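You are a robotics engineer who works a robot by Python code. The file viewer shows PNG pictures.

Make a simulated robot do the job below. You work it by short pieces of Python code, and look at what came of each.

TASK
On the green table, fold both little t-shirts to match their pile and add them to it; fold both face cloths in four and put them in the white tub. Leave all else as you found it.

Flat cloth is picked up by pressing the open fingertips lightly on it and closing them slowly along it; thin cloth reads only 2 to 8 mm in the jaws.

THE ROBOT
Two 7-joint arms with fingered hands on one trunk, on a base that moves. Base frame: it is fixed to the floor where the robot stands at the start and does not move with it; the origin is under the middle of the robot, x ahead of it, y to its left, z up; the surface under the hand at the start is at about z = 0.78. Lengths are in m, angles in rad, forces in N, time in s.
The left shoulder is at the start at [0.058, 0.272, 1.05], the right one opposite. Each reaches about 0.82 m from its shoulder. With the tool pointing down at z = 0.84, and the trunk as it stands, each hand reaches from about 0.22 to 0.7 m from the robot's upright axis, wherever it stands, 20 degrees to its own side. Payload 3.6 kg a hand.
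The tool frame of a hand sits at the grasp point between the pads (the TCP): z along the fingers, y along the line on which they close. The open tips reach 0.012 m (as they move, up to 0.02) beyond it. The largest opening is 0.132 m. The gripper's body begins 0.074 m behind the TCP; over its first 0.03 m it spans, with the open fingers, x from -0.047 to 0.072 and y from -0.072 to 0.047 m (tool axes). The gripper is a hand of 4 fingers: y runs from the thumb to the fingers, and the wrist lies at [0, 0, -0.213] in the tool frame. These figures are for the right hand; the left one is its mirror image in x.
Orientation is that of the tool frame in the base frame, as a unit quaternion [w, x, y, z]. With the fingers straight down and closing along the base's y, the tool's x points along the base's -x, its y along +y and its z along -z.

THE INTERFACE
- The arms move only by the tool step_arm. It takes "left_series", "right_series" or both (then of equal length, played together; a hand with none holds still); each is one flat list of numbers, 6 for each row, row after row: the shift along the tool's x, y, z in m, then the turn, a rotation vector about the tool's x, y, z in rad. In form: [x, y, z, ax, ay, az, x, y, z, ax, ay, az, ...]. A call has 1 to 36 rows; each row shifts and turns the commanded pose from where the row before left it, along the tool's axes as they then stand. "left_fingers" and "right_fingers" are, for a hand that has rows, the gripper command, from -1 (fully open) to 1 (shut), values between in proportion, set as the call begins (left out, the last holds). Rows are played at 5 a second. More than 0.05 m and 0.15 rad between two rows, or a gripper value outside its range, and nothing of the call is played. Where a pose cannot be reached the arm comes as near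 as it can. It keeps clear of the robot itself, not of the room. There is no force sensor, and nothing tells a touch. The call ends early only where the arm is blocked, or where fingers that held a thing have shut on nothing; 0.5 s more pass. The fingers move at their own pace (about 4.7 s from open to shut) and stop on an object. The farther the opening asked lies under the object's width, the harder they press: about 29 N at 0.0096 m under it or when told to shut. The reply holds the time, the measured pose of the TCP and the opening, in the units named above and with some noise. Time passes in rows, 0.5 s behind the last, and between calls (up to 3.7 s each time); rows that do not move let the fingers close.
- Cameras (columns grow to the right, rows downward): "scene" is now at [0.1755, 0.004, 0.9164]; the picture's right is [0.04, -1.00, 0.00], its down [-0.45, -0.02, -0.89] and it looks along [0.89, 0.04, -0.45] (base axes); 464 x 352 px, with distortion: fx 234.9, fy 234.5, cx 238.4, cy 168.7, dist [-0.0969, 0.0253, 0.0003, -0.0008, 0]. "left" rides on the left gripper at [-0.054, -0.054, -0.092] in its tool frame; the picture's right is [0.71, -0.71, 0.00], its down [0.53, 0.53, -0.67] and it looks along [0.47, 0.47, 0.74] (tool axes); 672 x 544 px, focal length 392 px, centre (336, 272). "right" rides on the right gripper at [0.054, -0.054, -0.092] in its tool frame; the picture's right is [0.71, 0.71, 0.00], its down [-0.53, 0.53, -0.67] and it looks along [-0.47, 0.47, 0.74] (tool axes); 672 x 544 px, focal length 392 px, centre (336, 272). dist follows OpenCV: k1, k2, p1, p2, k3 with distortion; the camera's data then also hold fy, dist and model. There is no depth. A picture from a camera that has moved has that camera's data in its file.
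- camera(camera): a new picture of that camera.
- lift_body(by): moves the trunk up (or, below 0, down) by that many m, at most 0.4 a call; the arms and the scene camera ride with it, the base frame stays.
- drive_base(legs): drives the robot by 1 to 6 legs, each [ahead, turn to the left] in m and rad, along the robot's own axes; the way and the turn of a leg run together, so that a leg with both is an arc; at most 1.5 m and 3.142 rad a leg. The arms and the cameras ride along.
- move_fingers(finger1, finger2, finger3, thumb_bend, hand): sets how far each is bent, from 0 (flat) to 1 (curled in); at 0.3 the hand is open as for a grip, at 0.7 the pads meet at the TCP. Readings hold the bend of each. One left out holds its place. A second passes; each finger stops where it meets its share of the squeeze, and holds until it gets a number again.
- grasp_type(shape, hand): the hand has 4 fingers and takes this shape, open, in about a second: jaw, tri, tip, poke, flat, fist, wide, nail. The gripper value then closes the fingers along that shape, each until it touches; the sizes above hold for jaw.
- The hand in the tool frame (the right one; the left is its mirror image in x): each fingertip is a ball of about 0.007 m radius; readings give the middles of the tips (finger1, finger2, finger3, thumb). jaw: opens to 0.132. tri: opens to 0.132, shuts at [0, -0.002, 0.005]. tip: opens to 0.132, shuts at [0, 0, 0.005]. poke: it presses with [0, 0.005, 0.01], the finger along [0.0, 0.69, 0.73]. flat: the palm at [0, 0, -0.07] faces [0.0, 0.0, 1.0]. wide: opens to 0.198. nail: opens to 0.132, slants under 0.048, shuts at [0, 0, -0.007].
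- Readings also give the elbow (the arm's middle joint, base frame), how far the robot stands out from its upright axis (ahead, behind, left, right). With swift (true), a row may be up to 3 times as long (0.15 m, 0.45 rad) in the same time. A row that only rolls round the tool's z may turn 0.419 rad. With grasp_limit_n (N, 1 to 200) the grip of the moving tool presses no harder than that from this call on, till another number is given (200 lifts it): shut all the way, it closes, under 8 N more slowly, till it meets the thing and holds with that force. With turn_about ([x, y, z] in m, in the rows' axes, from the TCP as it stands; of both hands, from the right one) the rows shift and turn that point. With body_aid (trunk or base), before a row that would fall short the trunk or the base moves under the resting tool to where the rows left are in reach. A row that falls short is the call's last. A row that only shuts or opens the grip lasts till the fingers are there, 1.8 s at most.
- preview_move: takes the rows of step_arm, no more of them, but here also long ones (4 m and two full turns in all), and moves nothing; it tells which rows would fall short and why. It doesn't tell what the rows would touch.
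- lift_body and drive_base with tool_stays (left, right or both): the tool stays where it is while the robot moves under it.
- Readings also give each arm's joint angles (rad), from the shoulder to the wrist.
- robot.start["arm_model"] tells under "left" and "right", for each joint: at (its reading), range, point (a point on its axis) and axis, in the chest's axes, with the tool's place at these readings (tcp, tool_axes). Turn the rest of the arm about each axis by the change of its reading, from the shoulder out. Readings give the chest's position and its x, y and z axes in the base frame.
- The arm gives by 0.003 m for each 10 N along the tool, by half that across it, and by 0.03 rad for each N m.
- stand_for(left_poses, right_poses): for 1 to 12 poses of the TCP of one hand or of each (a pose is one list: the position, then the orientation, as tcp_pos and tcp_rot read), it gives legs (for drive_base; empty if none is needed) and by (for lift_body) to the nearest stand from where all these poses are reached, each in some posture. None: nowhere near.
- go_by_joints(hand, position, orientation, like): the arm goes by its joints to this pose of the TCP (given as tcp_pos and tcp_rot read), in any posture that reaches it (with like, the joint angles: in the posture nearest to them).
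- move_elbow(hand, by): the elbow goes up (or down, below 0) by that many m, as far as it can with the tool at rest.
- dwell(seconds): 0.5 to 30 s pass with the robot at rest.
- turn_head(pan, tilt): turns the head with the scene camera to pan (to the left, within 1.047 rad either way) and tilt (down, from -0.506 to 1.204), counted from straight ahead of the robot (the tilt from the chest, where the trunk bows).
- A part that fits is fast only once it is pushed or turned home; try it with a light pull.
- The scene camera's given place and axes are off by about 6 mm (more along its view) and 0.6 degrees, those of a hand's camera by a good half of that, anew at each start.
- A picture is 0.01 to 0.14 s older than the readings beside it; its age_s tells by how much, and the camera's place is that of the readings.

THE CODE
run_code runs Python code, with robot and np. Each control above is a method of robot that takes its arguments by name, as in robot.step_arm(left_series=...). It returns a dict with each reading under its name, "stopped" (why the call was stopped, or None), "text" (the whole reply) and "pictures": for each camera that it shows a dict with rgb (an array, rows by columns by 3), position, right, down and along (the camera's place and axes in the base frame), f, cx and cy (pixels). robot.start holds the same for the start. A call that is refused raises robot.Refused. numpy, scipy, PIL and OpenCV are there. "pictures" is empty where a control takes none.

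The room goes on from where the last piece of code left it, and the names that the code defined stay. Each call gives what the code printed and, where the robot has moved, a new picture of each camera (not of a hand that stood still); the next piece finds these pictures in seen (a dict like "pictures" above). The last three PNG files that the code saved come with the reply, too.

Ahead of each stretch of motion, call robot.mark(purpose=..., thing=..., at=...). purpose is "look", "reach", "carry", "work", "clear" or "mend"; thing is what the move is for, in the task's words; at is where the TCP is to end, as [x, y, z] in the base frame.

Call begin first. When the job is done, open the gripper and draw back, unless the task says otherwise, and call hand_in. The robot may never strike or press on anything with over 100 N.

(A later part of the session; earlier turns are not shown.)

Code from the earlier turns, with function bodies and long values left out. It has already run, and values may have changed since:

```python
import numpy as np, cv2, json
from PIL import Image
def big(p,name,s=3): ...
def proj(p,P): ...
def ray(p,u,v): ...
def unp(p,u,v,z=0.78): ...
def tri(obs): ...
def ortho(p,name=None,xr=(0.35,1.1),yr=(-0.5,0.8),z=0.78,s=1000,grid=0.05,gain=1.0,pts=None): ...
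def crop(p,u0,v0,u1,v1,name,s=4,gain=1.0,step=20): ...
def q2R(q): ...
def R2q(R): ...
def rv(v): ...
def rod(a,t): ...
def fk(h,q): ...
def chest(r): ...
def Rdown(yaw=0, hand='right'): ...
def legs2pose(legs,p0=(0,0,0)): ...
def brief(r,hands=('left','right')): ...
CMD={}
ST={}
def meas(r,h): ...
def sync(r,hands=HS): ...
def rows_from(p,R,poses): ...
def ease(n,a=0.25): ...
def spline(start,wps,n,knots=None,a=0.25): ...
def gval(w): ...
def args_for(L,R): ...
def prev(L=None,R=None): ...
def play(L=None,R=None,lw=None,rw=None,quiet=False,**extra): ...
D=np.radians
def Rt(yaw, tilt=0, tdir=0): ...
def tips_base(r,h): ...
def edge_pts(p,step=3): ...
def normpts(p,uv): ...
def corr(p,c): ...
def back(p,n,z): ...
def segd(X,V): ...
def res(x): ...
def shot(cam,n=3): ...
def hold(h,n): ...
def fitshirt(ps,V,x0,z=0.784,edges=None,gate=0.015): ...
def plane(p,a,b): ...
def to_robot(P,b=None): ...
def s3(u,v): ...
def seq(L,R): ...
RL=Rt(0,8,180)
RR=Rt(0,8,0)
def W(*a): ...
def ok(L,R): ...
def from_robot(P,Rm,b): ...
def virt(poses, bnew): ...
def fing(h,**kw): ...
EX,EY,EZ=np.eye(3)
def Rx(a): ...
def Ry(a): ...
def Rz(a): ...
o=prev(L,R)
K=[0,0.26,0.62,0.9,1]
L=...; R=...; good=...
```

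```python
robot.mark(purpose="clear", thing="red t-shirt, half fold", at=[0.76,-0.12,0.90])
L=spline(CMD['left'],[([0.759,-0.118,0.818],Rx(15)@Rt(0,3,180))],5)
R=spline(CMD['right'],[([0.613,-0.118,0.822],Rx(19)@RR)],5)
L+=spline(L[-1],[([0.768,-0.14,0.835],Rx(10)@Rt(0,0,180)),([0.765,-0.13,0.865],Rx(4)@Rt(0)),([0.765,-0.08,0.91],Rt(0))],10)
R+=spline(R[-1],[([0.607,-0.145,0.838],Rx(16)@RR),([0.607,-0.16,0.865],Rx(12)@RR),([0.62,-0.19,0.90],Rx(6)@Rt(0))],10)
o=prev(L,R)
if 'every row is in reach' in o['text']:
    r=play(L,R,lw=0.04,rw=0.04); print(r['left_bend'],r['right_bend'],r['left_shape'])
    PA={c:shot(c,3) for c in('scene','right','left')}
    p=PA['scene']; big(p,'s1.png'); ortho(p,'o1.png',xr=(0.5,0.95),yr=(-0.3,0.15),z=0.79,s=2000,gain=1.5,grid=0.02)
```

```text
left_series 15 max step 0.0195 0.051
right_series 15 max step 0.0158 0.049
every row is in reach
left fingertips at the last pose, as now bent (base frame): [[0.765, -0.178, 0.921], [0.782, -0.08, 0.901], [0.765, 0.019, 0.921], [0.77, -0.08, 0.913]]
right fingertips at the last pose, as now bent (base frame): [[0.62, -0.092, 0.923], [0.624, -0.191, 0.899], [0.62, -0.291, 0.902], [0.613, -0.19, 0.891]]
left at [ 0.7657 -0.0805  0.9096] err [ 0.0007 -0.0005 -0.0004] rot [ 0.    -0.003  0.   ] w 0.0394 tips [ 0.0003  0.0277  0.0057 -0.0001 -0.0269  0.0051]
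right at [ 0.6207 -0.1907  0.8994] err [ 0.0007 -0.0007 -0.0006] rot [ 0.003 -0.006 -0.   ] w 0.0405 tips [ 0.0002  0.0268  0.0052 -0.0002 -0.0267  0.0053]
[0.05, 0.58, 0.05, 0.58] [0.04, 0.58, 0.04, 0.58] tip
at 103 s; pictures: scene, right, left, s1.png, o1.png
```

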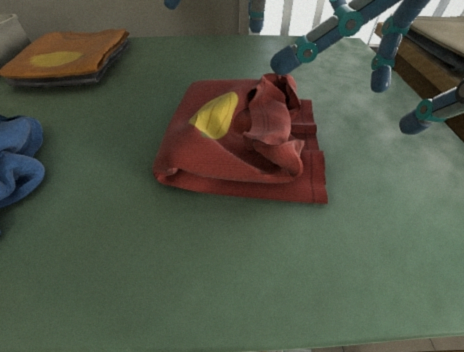

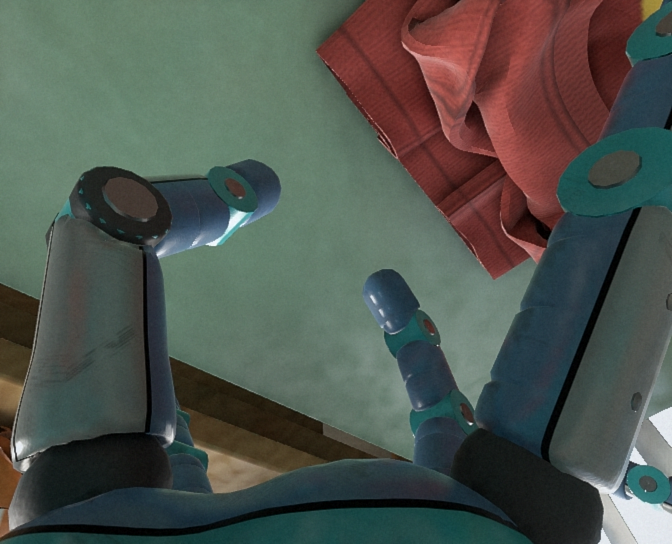

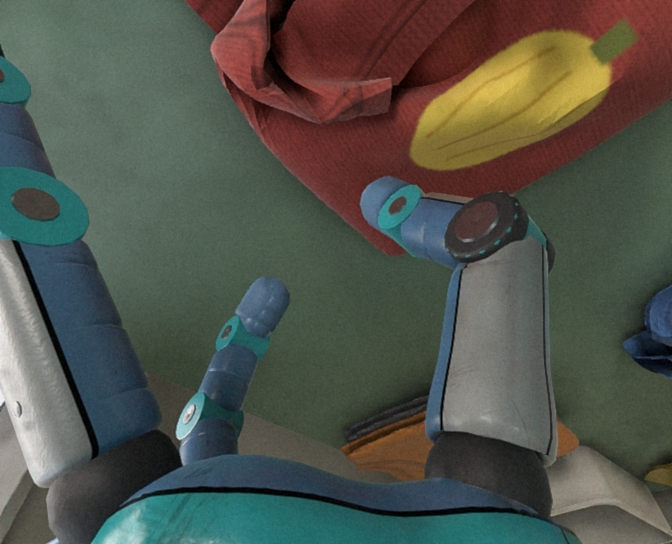

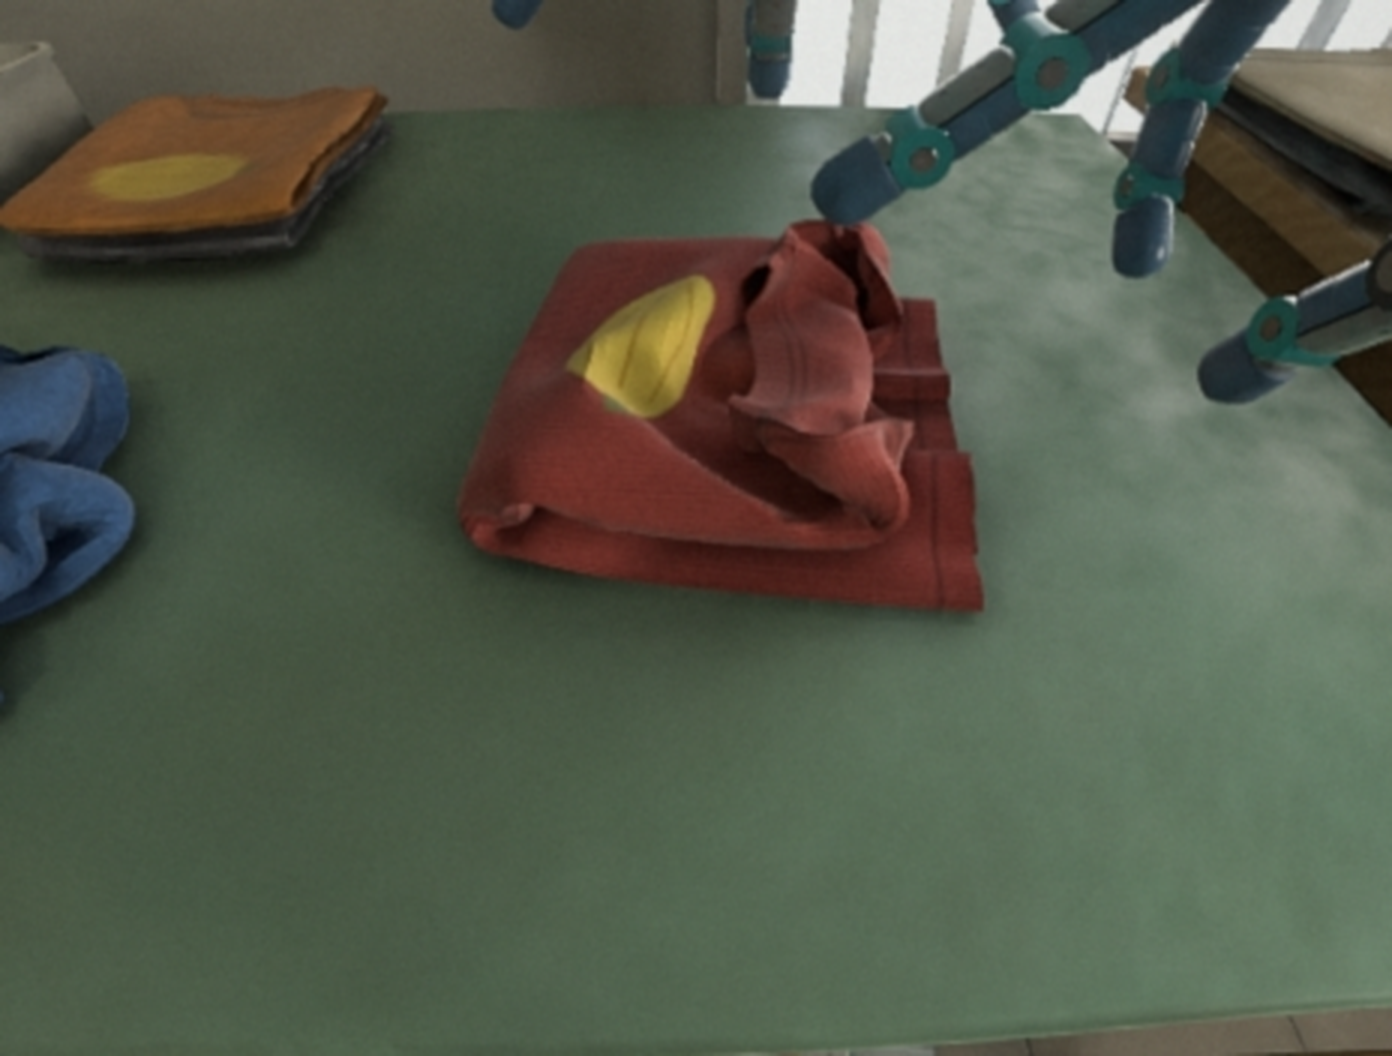

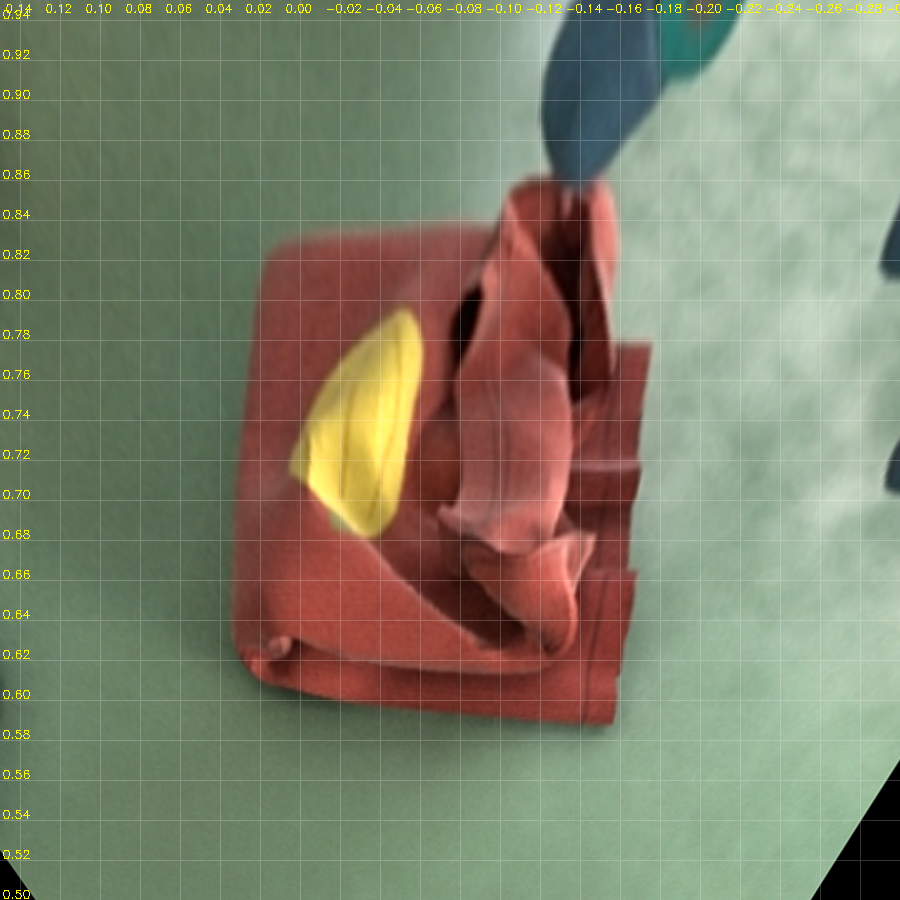

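```python
print('far collar tip',tri([(PA['left'],391,79),(PA['scene'],*s3(766,266))]))
print('stem',tri([(PA['left'],612,42),(PA['scene'],*s3(610,404))]))
print('print far end',tri([(PA['left'],425,168),(PA['scene'],*s3(700,277))]))
print('near curl corner',tri([(PA['right'],458,148),(PA['scene'],*s3(912,423))]))
print('hem near',tri([(PA['right'],317,50),(PA['scene'],*s3(983,608))]))
print('hem far',tri([(PA['right'],494,279),(PA['scene'],*s3(935,299))]))
print('fold far',tri([(PA['left'],393,254),(PA['scene'],*s3(585,243))]))
crop(PA['left'],180,0,672,280,'c1.png',s=3,gain=1.6)
crop(PA['right'],300,0,672,300,'c2.png',s=3,gain=1.4)
```

```text
far collar tip (array([ 0.7228, -0.0849,  0.8373]), [array([2.2, 4.9]), array([1.5, 0.7])])
stem (array([ 0.651 , -0.0274,  0.8221]), [array([1.8, 5.2]), array([1.8, 1. ])])
print far end (array([ 0.7345, -0.0497,  0.8297]), [array([ -5.2, -13.8]), array([-4.3, -3.1])])
near curl corner (array([ 0.6758, -0.1421,  0.7979]), [array([-6. ,  0.1]), array([-1.8, -1.6])])
hem near (array([ 0.5963, -0.1604,  0.7796]), [array([-1.9,  0.3]), array([-0.8, -0.4])])
hem far (array([ 0.7779, -0.1755,  0.791 ]), [array([-1. , -0.1]), array([-0.3, -0.3])])
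fold far (array([0.7916, 0.0046, 0.8088]), [array([0.7, 1.5]), array([0.6, 0.5])])
at 103 s; pictures: c1.png, c2.png
```

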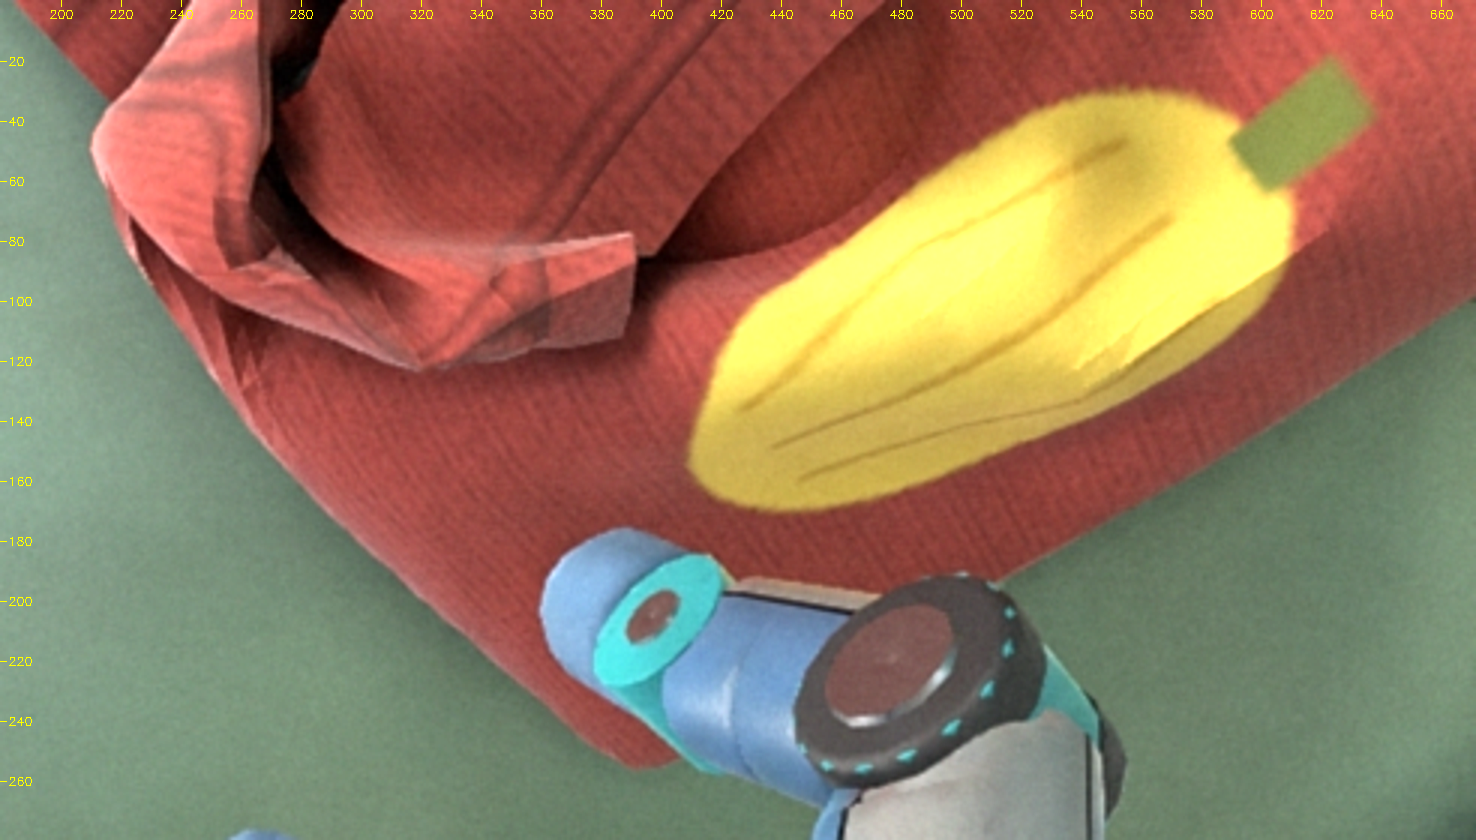

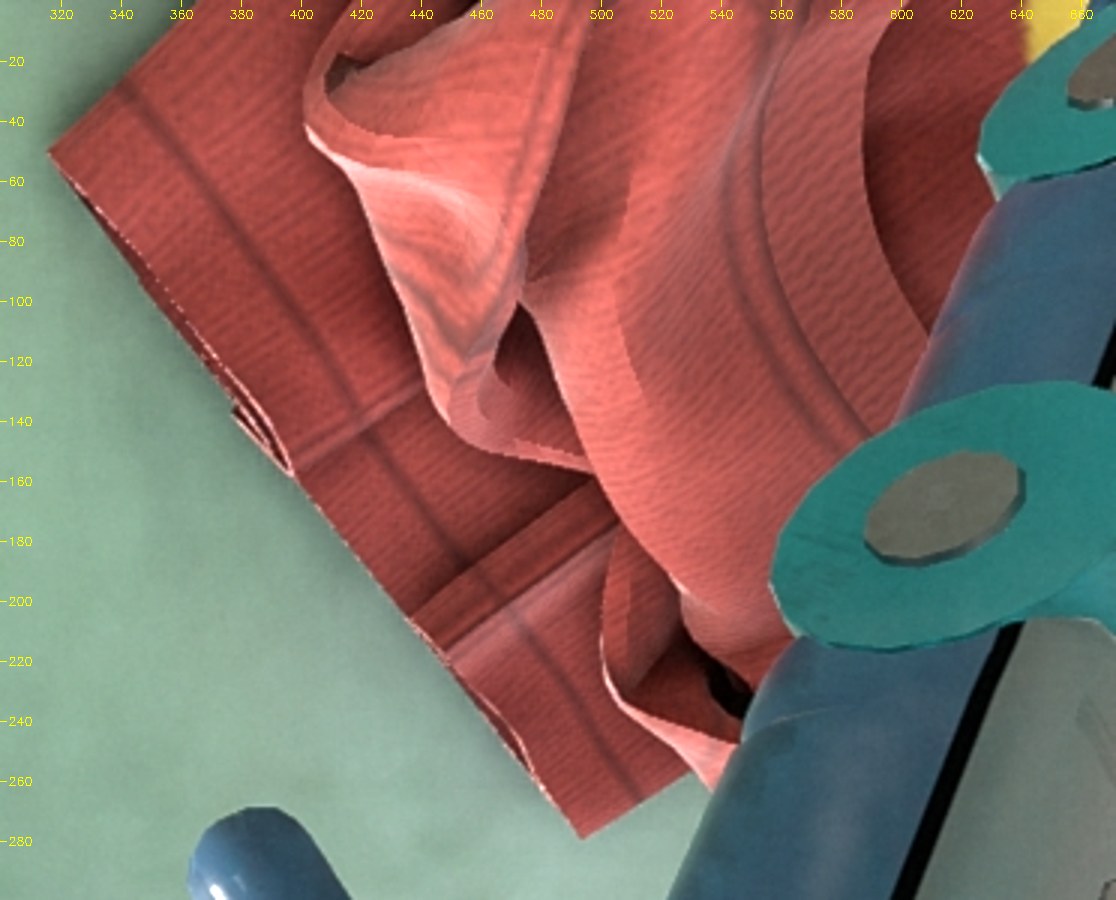

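```python
robot.mark(purpose="work", thing="red t-shirt, flip the collar flat", at=[0.685,-0.2,0.82])
Rs=Rx(8)@Rt(-3)
K=[0,0.26,0.40,0.52,0.63,0.74,0.84,1]
R=spline(CMD['right'],[([0.688,-0.05,0.885],Rs),([0.69,-0.045,0.828],Rs),([0.688,-0.085,0.824],Rs),([0.686,-0.125,0.826],Rs),([0.684,-0.165,0.818],Rs),([0.682,-0.20,0.82],Rs),([0.66,-0.20,0.885],Rt(-3))],32,knots=K,a=0.1)
L=spline(CMD['left'],[([0.80,0.10,0.92],Rt(0))],9); L+=[L[-1]]*23
o=prev(L,R)
if 'every row is in reach' in o['text']:
    r=play(L,R,rw=0.055)
    PA={c:shot(c,3) for c in('scene','right','left')}
    p=PA['scene']; big(p,'s1.png'); ortho(p,'o1.png',xr=(0.5,0.95),yr=(-0.3,0.15),z=0.80,s=2000,gain=1.5,grid=0.02)
```

```text
left_series 32 max step 0.0272 0.0
right_series 32 max step 0.0287 0.03
every row is in reach
left fingertips at the last pose, as now bent (base frame): [[0.8, 0.004, 0.928], [0.827, 0.1, 0.913], [0.8, 0.196, 0.928], [0.773, 0.1, 0.914]]
right fingertips at the last pose, as now bent (base frame): [[0.665, -0.104, 0.894], [0.687, -0.202, 0.879], [0.655, -0.298, 0.894], [0.633, -0.199, 0.879]]
left at [0.8003 0.1002 0.9198] err [ 0.0003  0.0002 -0.0002] rot [ 0.    -0.003  0.001] w 0.0394 tips [ 0.0003  0.0277  0.0057 -0.0001 -0.0269  0.0051]
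right at [ 0.6602 -0.2009  0.8851] err [ 0.0002 -0.0009  0.0001] rot [ 0.001 -0.004 -0.004] w 0.0547 tips [ 0.0003  0.0339  0.0046 -0.0007 -0.0338  0.0048]
at 110 s; pictures: scene, right, left, s1.png, o1.png
```

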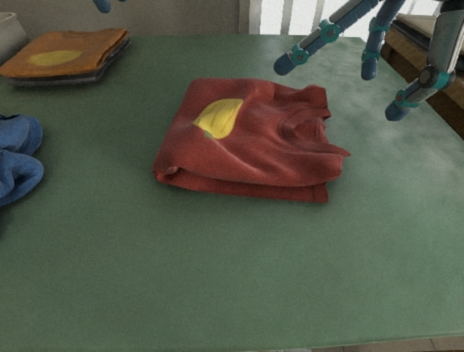

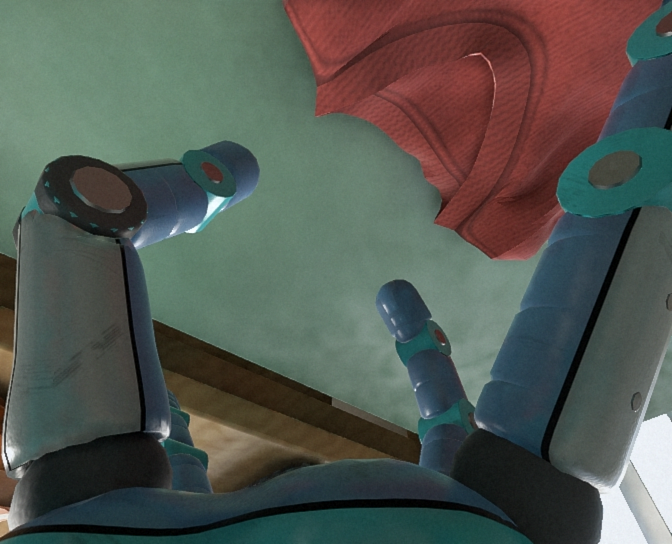

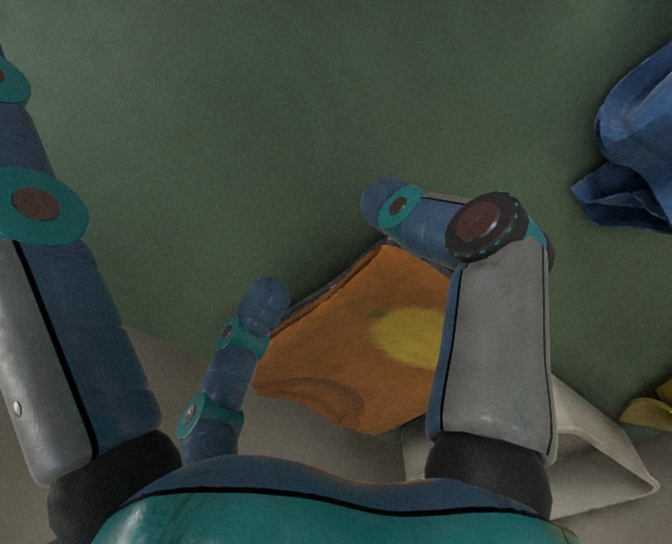

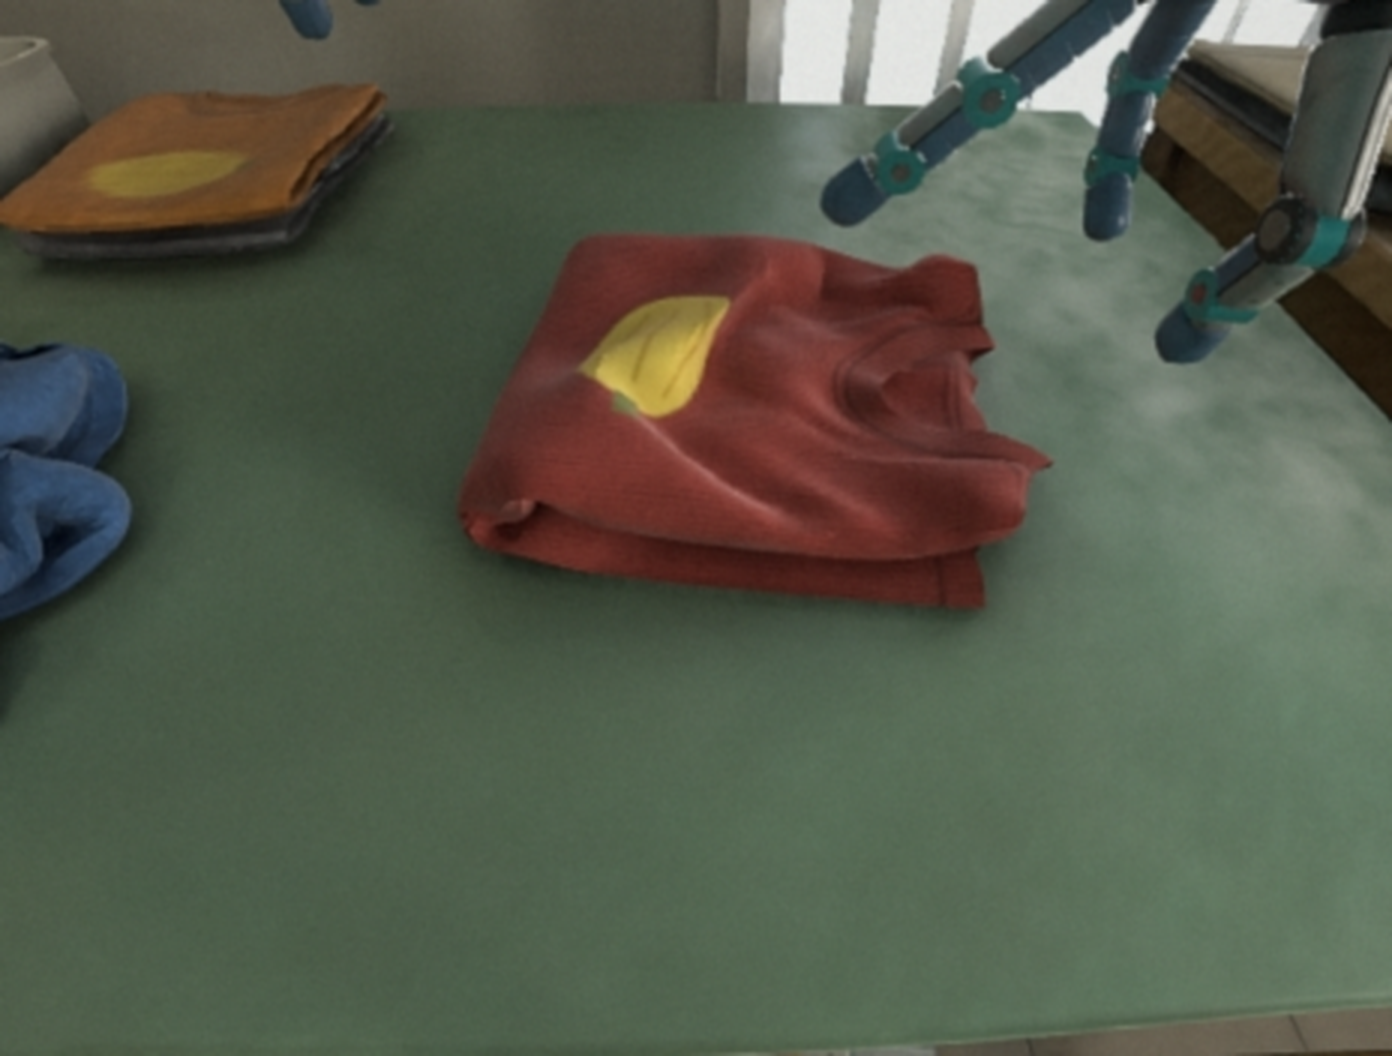

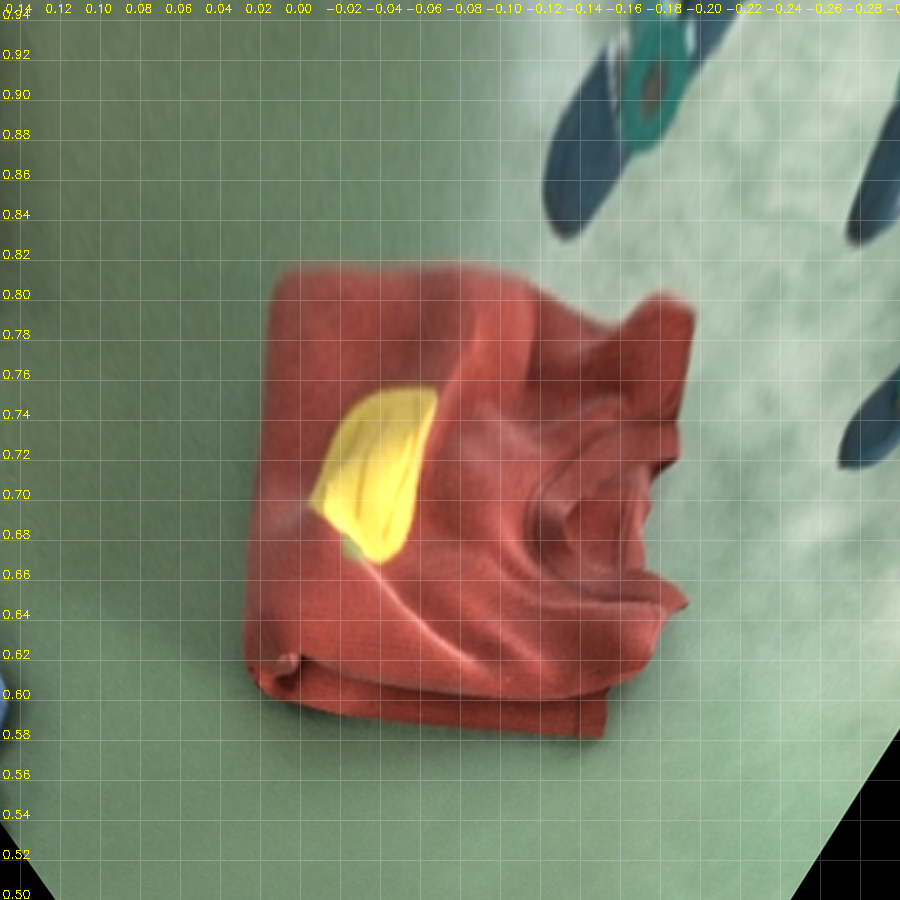

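```python
robot.mark(purpose="reach", thing="red t-shirt, folded packet", at=[0.775,-0.04,0.90])
L=spline(CMD['left'],[([0.80,0.07,0.925],Rt(60)),([0.795,0.02,0.925],Rt(120)),([0.785,-0.02,0.92],Rt(175,8,175))],28,a=0.12)
R=spline(CMD['right'],[([0.60,-0.12,0.915],Rt(-4,4,-4)),([0.60,-0.03,0.92],Rt(-5,8,-5))],28,knots=[0,0.7,1],a=0.12)
o=prev(L,R)
if 'every row is in reach' in o['text']:
    r=play(L,R,lw=0.05,rw=0.05); brief(r)
    PB={c:shot(c,4) for c in('scene','right','left')}
def sweep(ps,xr,yr,zs,s=1000,win=9,hp=6):
    best=None;vol=[]
    for z in zs:
        ims=[];ms=[]
        for p in ps:
            im=ortho(p,None,xr,yr,z,s).astype(np.float32); g=np.log(im.sum(2)+30)
            g=cv2.GaussianBlur(g,(0,0),1.0); g=g-cv2.GaussianBlur(g,(0,0),hp)
            sd=np.sqrt(cv2.GaussianBlur(g*g,(0,0),win)+1e-5); ims.append((g,sd)); ms.append(im.sum(2)>0)
        sc=0;n=0
        for i in range(len(ps)):
            for j in range(i):
                sc=sc+cv2.GaussianBlur(ims[i][0]*ims[j][0],(0,0),win)/(ims[i][1]*ims[j][1])*ms[i]*ms[j]; n+=1
        vol.append(sc/n)
    vol=np.array(vol); return np.array(zs)[vol.argmax(0)],vol.max(0)
def showh(H,Q,xr,yr,name,s=1000,z0=0.78,z1=0.85,step=0.02,up=3,qmin=0.15):
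    im=cv2.applyColorMap((np.clip((H-z0)/(z1-z0),0,1)*255).astype(np.uint8),cv2.COLORMAP_JET)[...,::-1].copy(); im[Q<qmin]//=4
    im=cv2.resize(im,None,fx=up,fy=up,interpolation=cv2.INTER_NEAREST)
    for x in np.arange(np.ceil(xr[0]/step)*step+step,xr[1],step):
        rr=int((xr[1]-x)*s); cv2.putText(im,'%.2f'%x,(0,rr*up),0,0.4,(255,255,255),1)
        for y in np.arange(np.ceil(yr[0]/step)*step+step,yr[1]-step,step):
            c=int((yr[1]-y)*s)
            if Q[rr,c]>qmin: cv2.putText(im,'%d'%round((H[rr,c]-0.78)*1000),(c*up-8,rr*up+4),0,0.45,(0,0,0),1)
    for y in np.arange(np.ceil(yr[0]/step)*step+step,yr[1],step): cv2.putText(im,'%.2f'%y,(int((yr[1]-y)*s)*up-18,12),0,0.38,(255,255,255),1)
    Image.fromarray(im).save(name)
xr,yr=(0.56,0.83),(-0.23,0.06)
H,Q=sweep([PB['scene'],PB['left'],PB['right']],xr,yr,np.arange(0.778,0.85,0.002),win=6)
showh(H,Q,xr,yr,'h.png')
ortho(PB['left'],'o1.png',xr,yr,z=0.805,s=3000,gain=1.5,grid=0.02)
ortho(PB['right'],'o2.png',xr,yr,z=0.805,s=3000,gain=1.4,grid=0.02)
```

```text
left_series 28 max step 0.0061 0.133
right_series 28 max step 0.0139 0.01
every row is in reach
left fingertips at the last pose, as now bent (base frame): [[0.795, 0.076, 0.928], [0.758, -0.017, 0.917], [0.778, -0.116, 0.928], [0.812, -0.022, 0.911]]
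right fingertips at the last pose, as now bent (base frame): [[0.607, 0.066, 0.93], [0.634, -0.034, 0.919], [0.59, -0.127, 0.929], [0.567, -0.028, 0.91]]
left at [ 0.7861 -0.0202  0.9193] err [ 0.0011 -0.0002 -0.0007] rot [-0.003 -0.001  0.004] w 0.049 tips [-0.0004  0.0317  0.0062 -0.0001 -0.0321  0.005 ]
right at [ 0.6    -0.0311  0.9201] err [ 0.     -0.0011  0.0001] rot [-0.004  0.002  0.003] w 0.049 tips [-0.0005  0.0311  0.0054  0.0003 -0.032   0.0044]
t 115.9 stopped None base [0.3011, -0.058, -0.083] chest [0.3101, -0.0592, 1.1184] out [0.57, 0.26, 0.37, 0.35]
  left [0.7861, -0.0202, 0.9193] [-0.048, -0.675, 0.734, 0.05] w 0.049 bend [0.05, 0.55, 0.05, 0.55] q [1.892, 0.555, -1.848, 1.379, -0.983, 1.239, 0.988] elb [0.672, 0.2091, 1.233]
  right [0.6, -0.0311, 0.9201] [0.052, 0.734, 0.675, 0.045] w 0.049 bend [0.07, 0.55, 0.07, 0.55] q [1.63, 0.232, -1.288, 1.915, 1.436, -1.616, 1.995] elb [0.6389, -0.309, 1.1371]
at 116 s; pictures: scene, right, left, h.png, o1.png, o2.png
```

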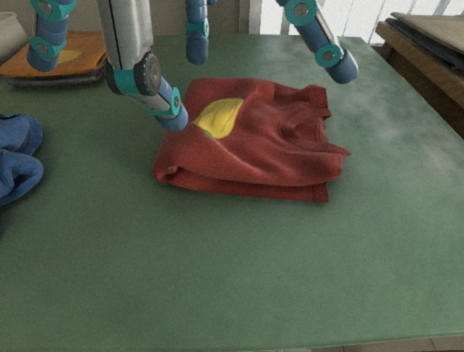

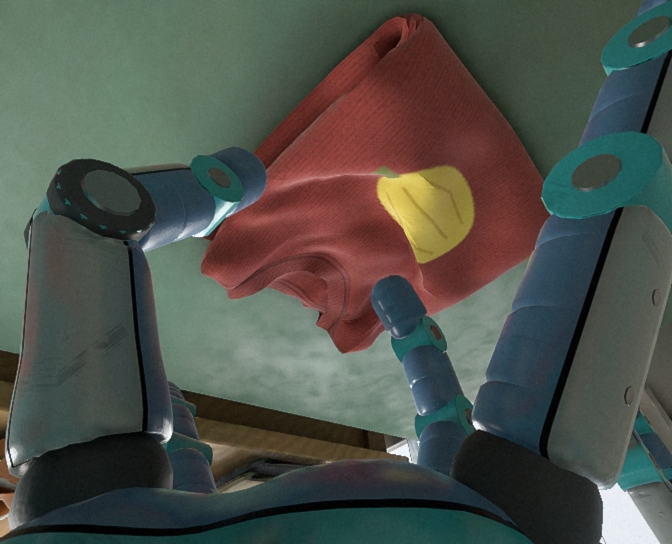

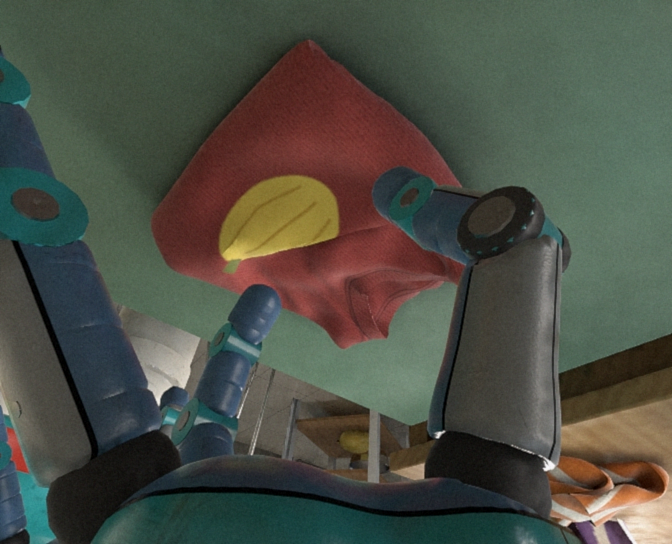

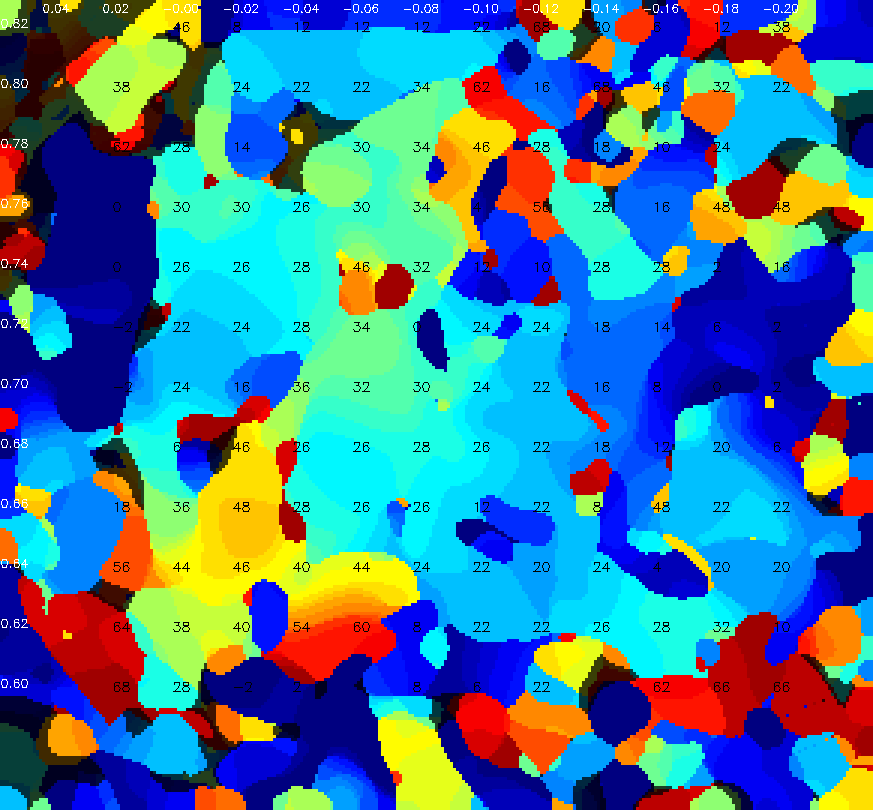

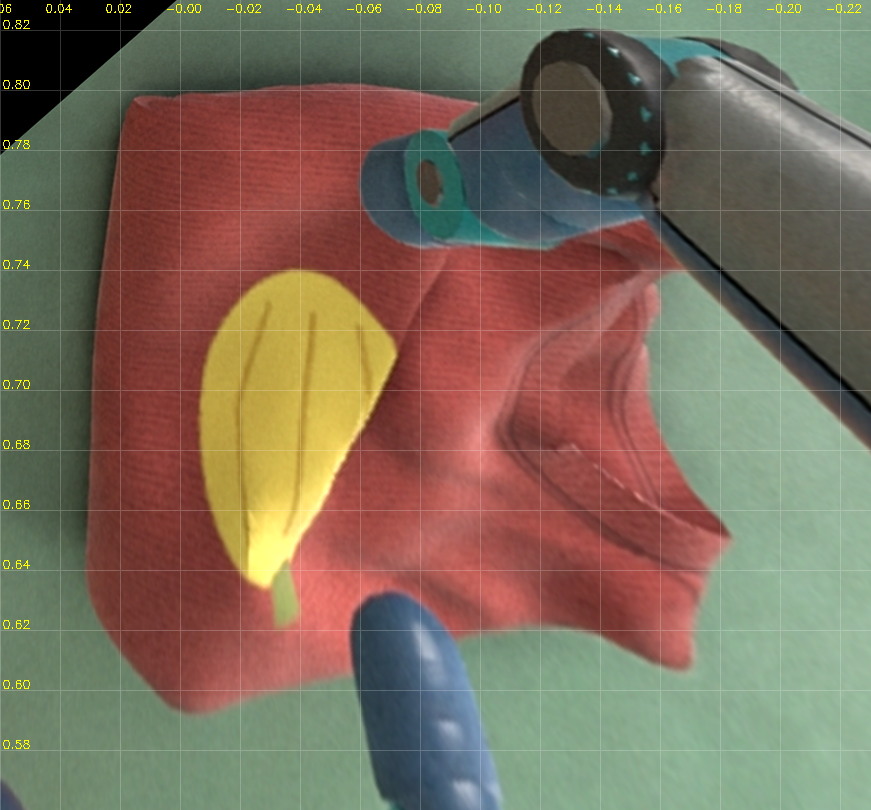

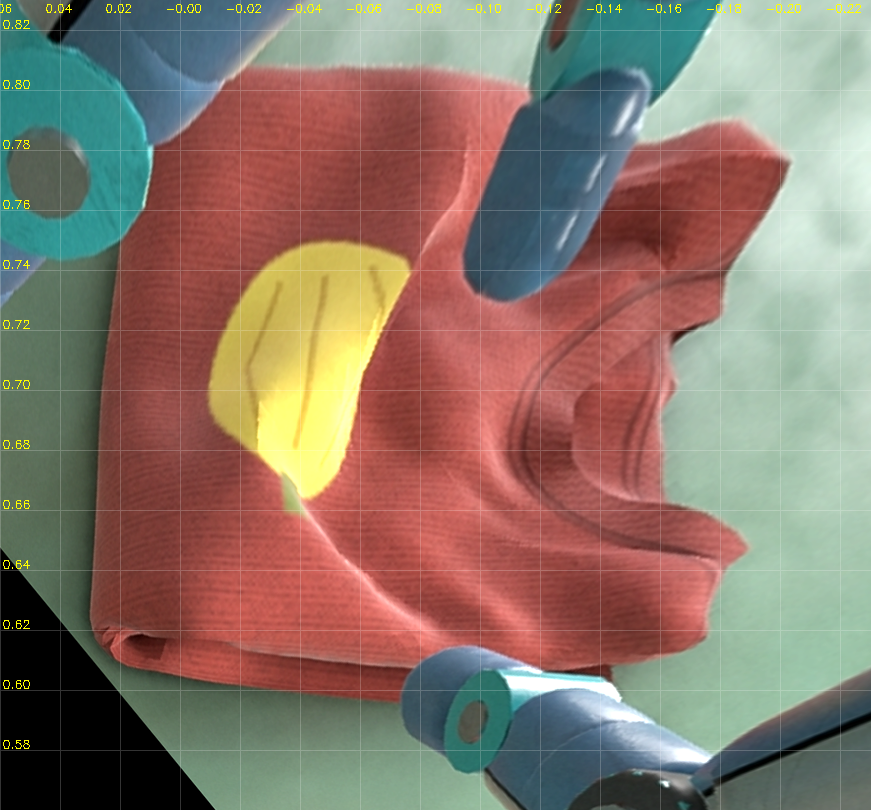

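```python
robot.mark(purpose="reach", thing="red t-shirt, folded packet", at=[0.777,-0.046,0.797])
gL=np.array([0.777,-0.046,0.7935]); gR=np.array([0.630,-0.033,0.798])
RL=Rt(175.5,13,175.5); RR=Rt(-4.5,13,-4.5)
L=spline(CMD['left'],[(gL+[0.006,0,0.04],RL),(gL,RL)],12,a=0.35)
R=spline(CMD['right'],[(gR+[-0.006,0,0.04],RR),(gR,RR)],12,a=0.35)
o=prev(L,R)
if 'every row is in reach' in o['text']:
    r=play(L,R); print(r['left_bend'],r['right_bend'])
```

```text
left_series 12 max step 0.0168 0.016
right_series 12 max step 0.0165 0.016
every row is in reach
left fingertips at the last pose, as now bent (base frame): [[0.787, 0.05, 0.802], [0.745, -0.044, 0.794], [0.772, -0.142, 0.802], [0.808, -0.048, 0.781]]
right fingertips at the last pose, as now bent (base frame): [[0.636, 0.06, 0.805], [0.661, -0.036, 0.8], [0.621, -0.127, 0.805], [0.6, -0.031, 0.785]]
left at [ 0.7797 -0.0463  0.7965] err [ 0.0027 -0.0003  0.003 ] rot [-0.004 -0.014  0.001] w 0.0496 tips [-0.0004  0.0317  0.0062  0.0003 -0.0299  0.0042]
right at [ 0.6286 -0.0332  0.8008] err [-0.0014 -0.0002  0.0028] rot [0.002 0.004 0.002] w 0.0496 tips [ 0.0005  0.0321  0.0048 -0.0004 -0.0316  0.0041]
[0.05, 0.55, 0.05, 0.55] [0.07, 0.55, 0.07, 0.55]
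at 119 s; pictures: scene, right, left
```

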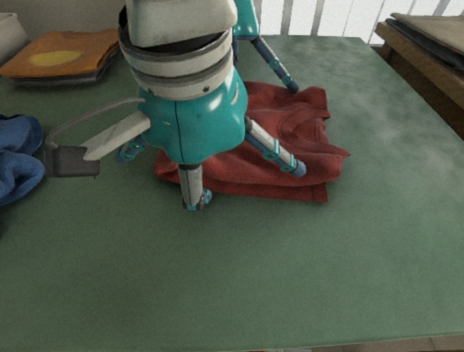

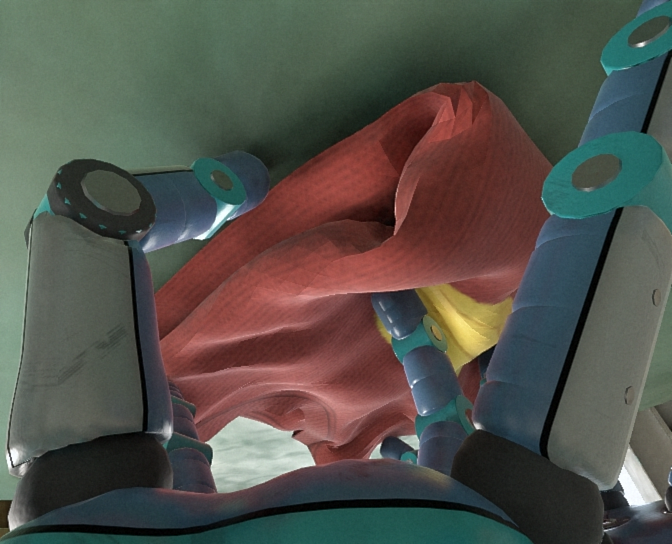

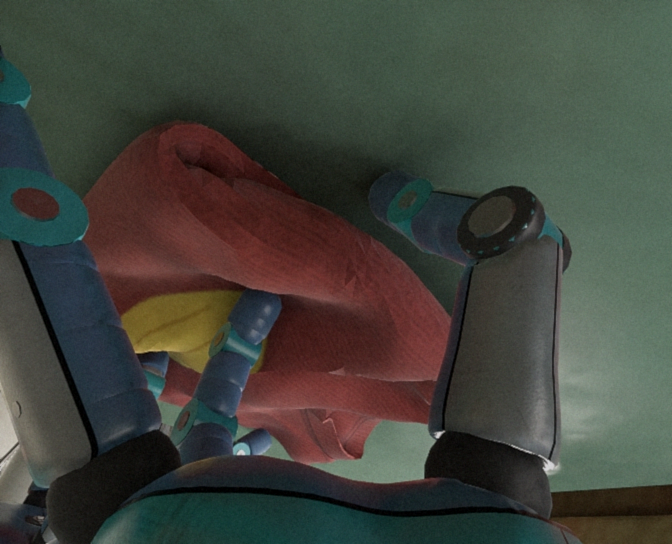

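```python
pl=shot('left'); pr=shot('right')
crop(pl,130,100,480,380,'c1.png',s=3,gain=2.2)
print(unp(pl,305,200,0.784),unp(pl,375,238,0.795),unp(pl,262,170,0.784),tips_base(ST['r'],'left'))
```

```text
[ 0.7879 -0.0297  0.784 ] [ 0.801  -0.0486  0.795 ] [ 0.7875 -0.014   0.784 ] [[ 0.7885  0.0494  0.8049]
 [ 0.7475 -0.0434  0.7971]
 [ 0.7744 -0.1424  0.8058]
 [ 0.8079 -0.0488  0.7861]]
at 119 s; pictures: c1.png
```

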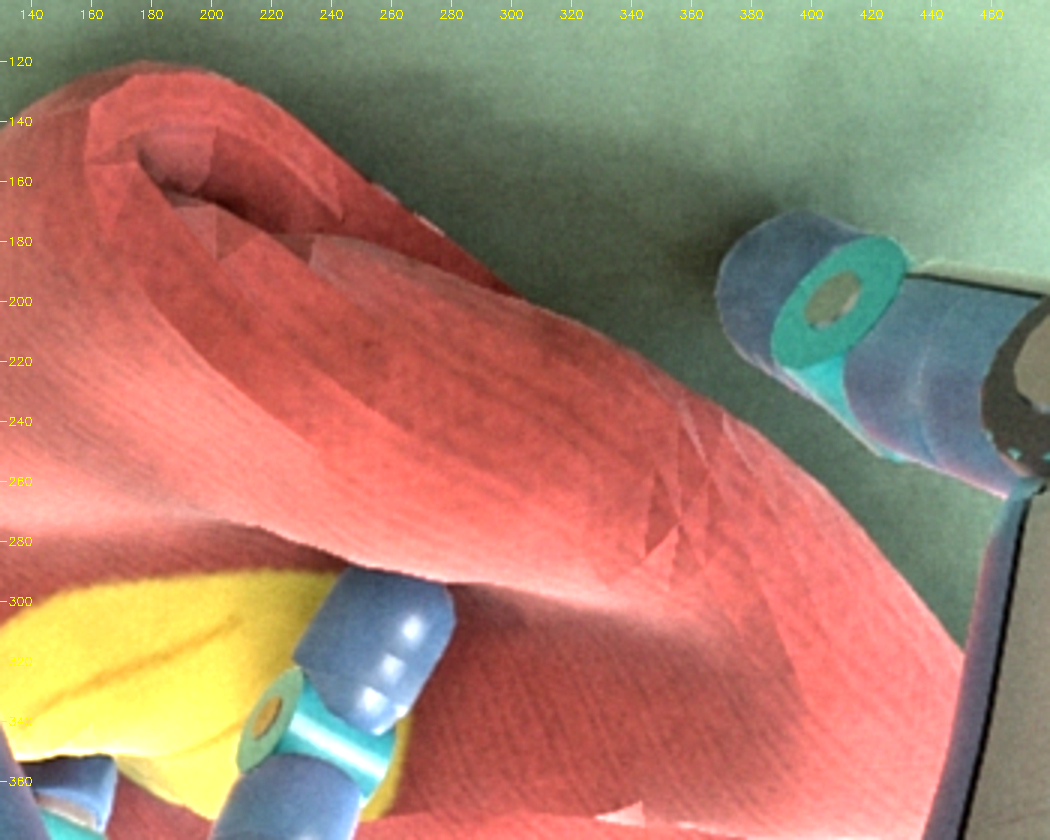

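```python
L=spline(CMD['left'],[(CMD['left'][0]+[-0.011,0.001,0],RL)],3)
r=play(L,None)
r=fing('left',finger1=0.0,finger2=0.74,finger3=0.0,thumb_bend=0.78)
r=fing('right',finger1=0.0,finger2=0.74,finger3=0.0,thumb_bend=0.78)
```

```text
left at [ 0.7708 -0.046   0.7981] err [ 0.0048 -0.001   0.0046] rot [-0.005 -0.021  0.002] w 0.0503 tips [-0.0007  0.0313  0.0049 -0.0009 -0.0334  0.0061]
left w 0.0823 bend [0.07, 0.7, 0.0, 0.7] tips [[-0.0949, 0.0004, -0.0083], [0.0008, 0.0073, 0.0033], [0.1, 0.0004, -0.0125], [-0.0001, -0.0117, 0.0078]] at [0.767, -0.0455, 0.796] None
right w 0.0853 bend [0.0, 0.64, 0.0, 0.7] tips [[0.0982, -0.0004, -0.0113], [0.0, 0.016, 0.007], [-0.0985, 0.0007, -0.0117], [0.0005, -0.0086, 0.007]] at [0.6317, -0.0337, 0.7997] None
at 123 s; pictures: scene, right, left
```

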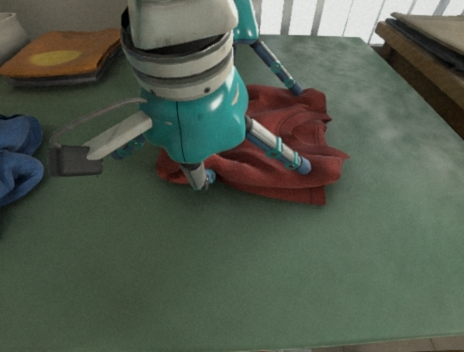

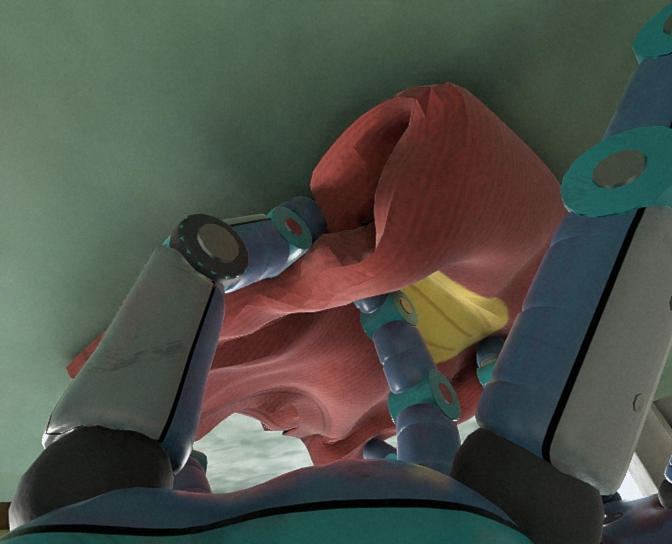

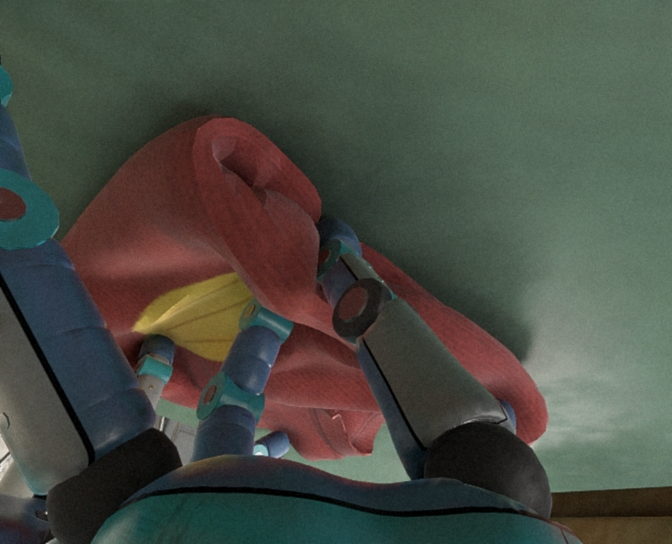

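```python
robot.mark(purpose="carry", thing="red t-shirt, to the pile", at=[0.89,0.34,0.84])
L=spline(CMD['left'],[([0.767,-0.04,0.86],RL)],7)
R=spline(CMD['right'],[([0.630,-0.028,0.865],RR)],7)
r=play(L,R); print(r['left_bend'],r['right_bend']); big(shot('scene'),'s1.png')
```

```text
left at [ 0.7676 -0.0396  0.8599] err [ 0.0006  0.0004 -0.0001] rot [-0.002 -0.001 -0.001] w 0.0819 tips [-0.0004  0.0146  0.0076  0.0001 -0.0032  0.0086]
right at [ 0.6301 -0.0292  0.865 ] err [ 0.0001 -0.0012  0.    ] rot [ 0.001 -0.    -0.001] w 0.086 tips [ 0.001   0.0096  0.0054  0.0005 -0.0086  0.007 ]
[0.07, 0.65, 0.0, 0.7] [0.0, 0.69, 0.0, 0.7]
at 126 s; pictures: scene, right, left, s1.png
```

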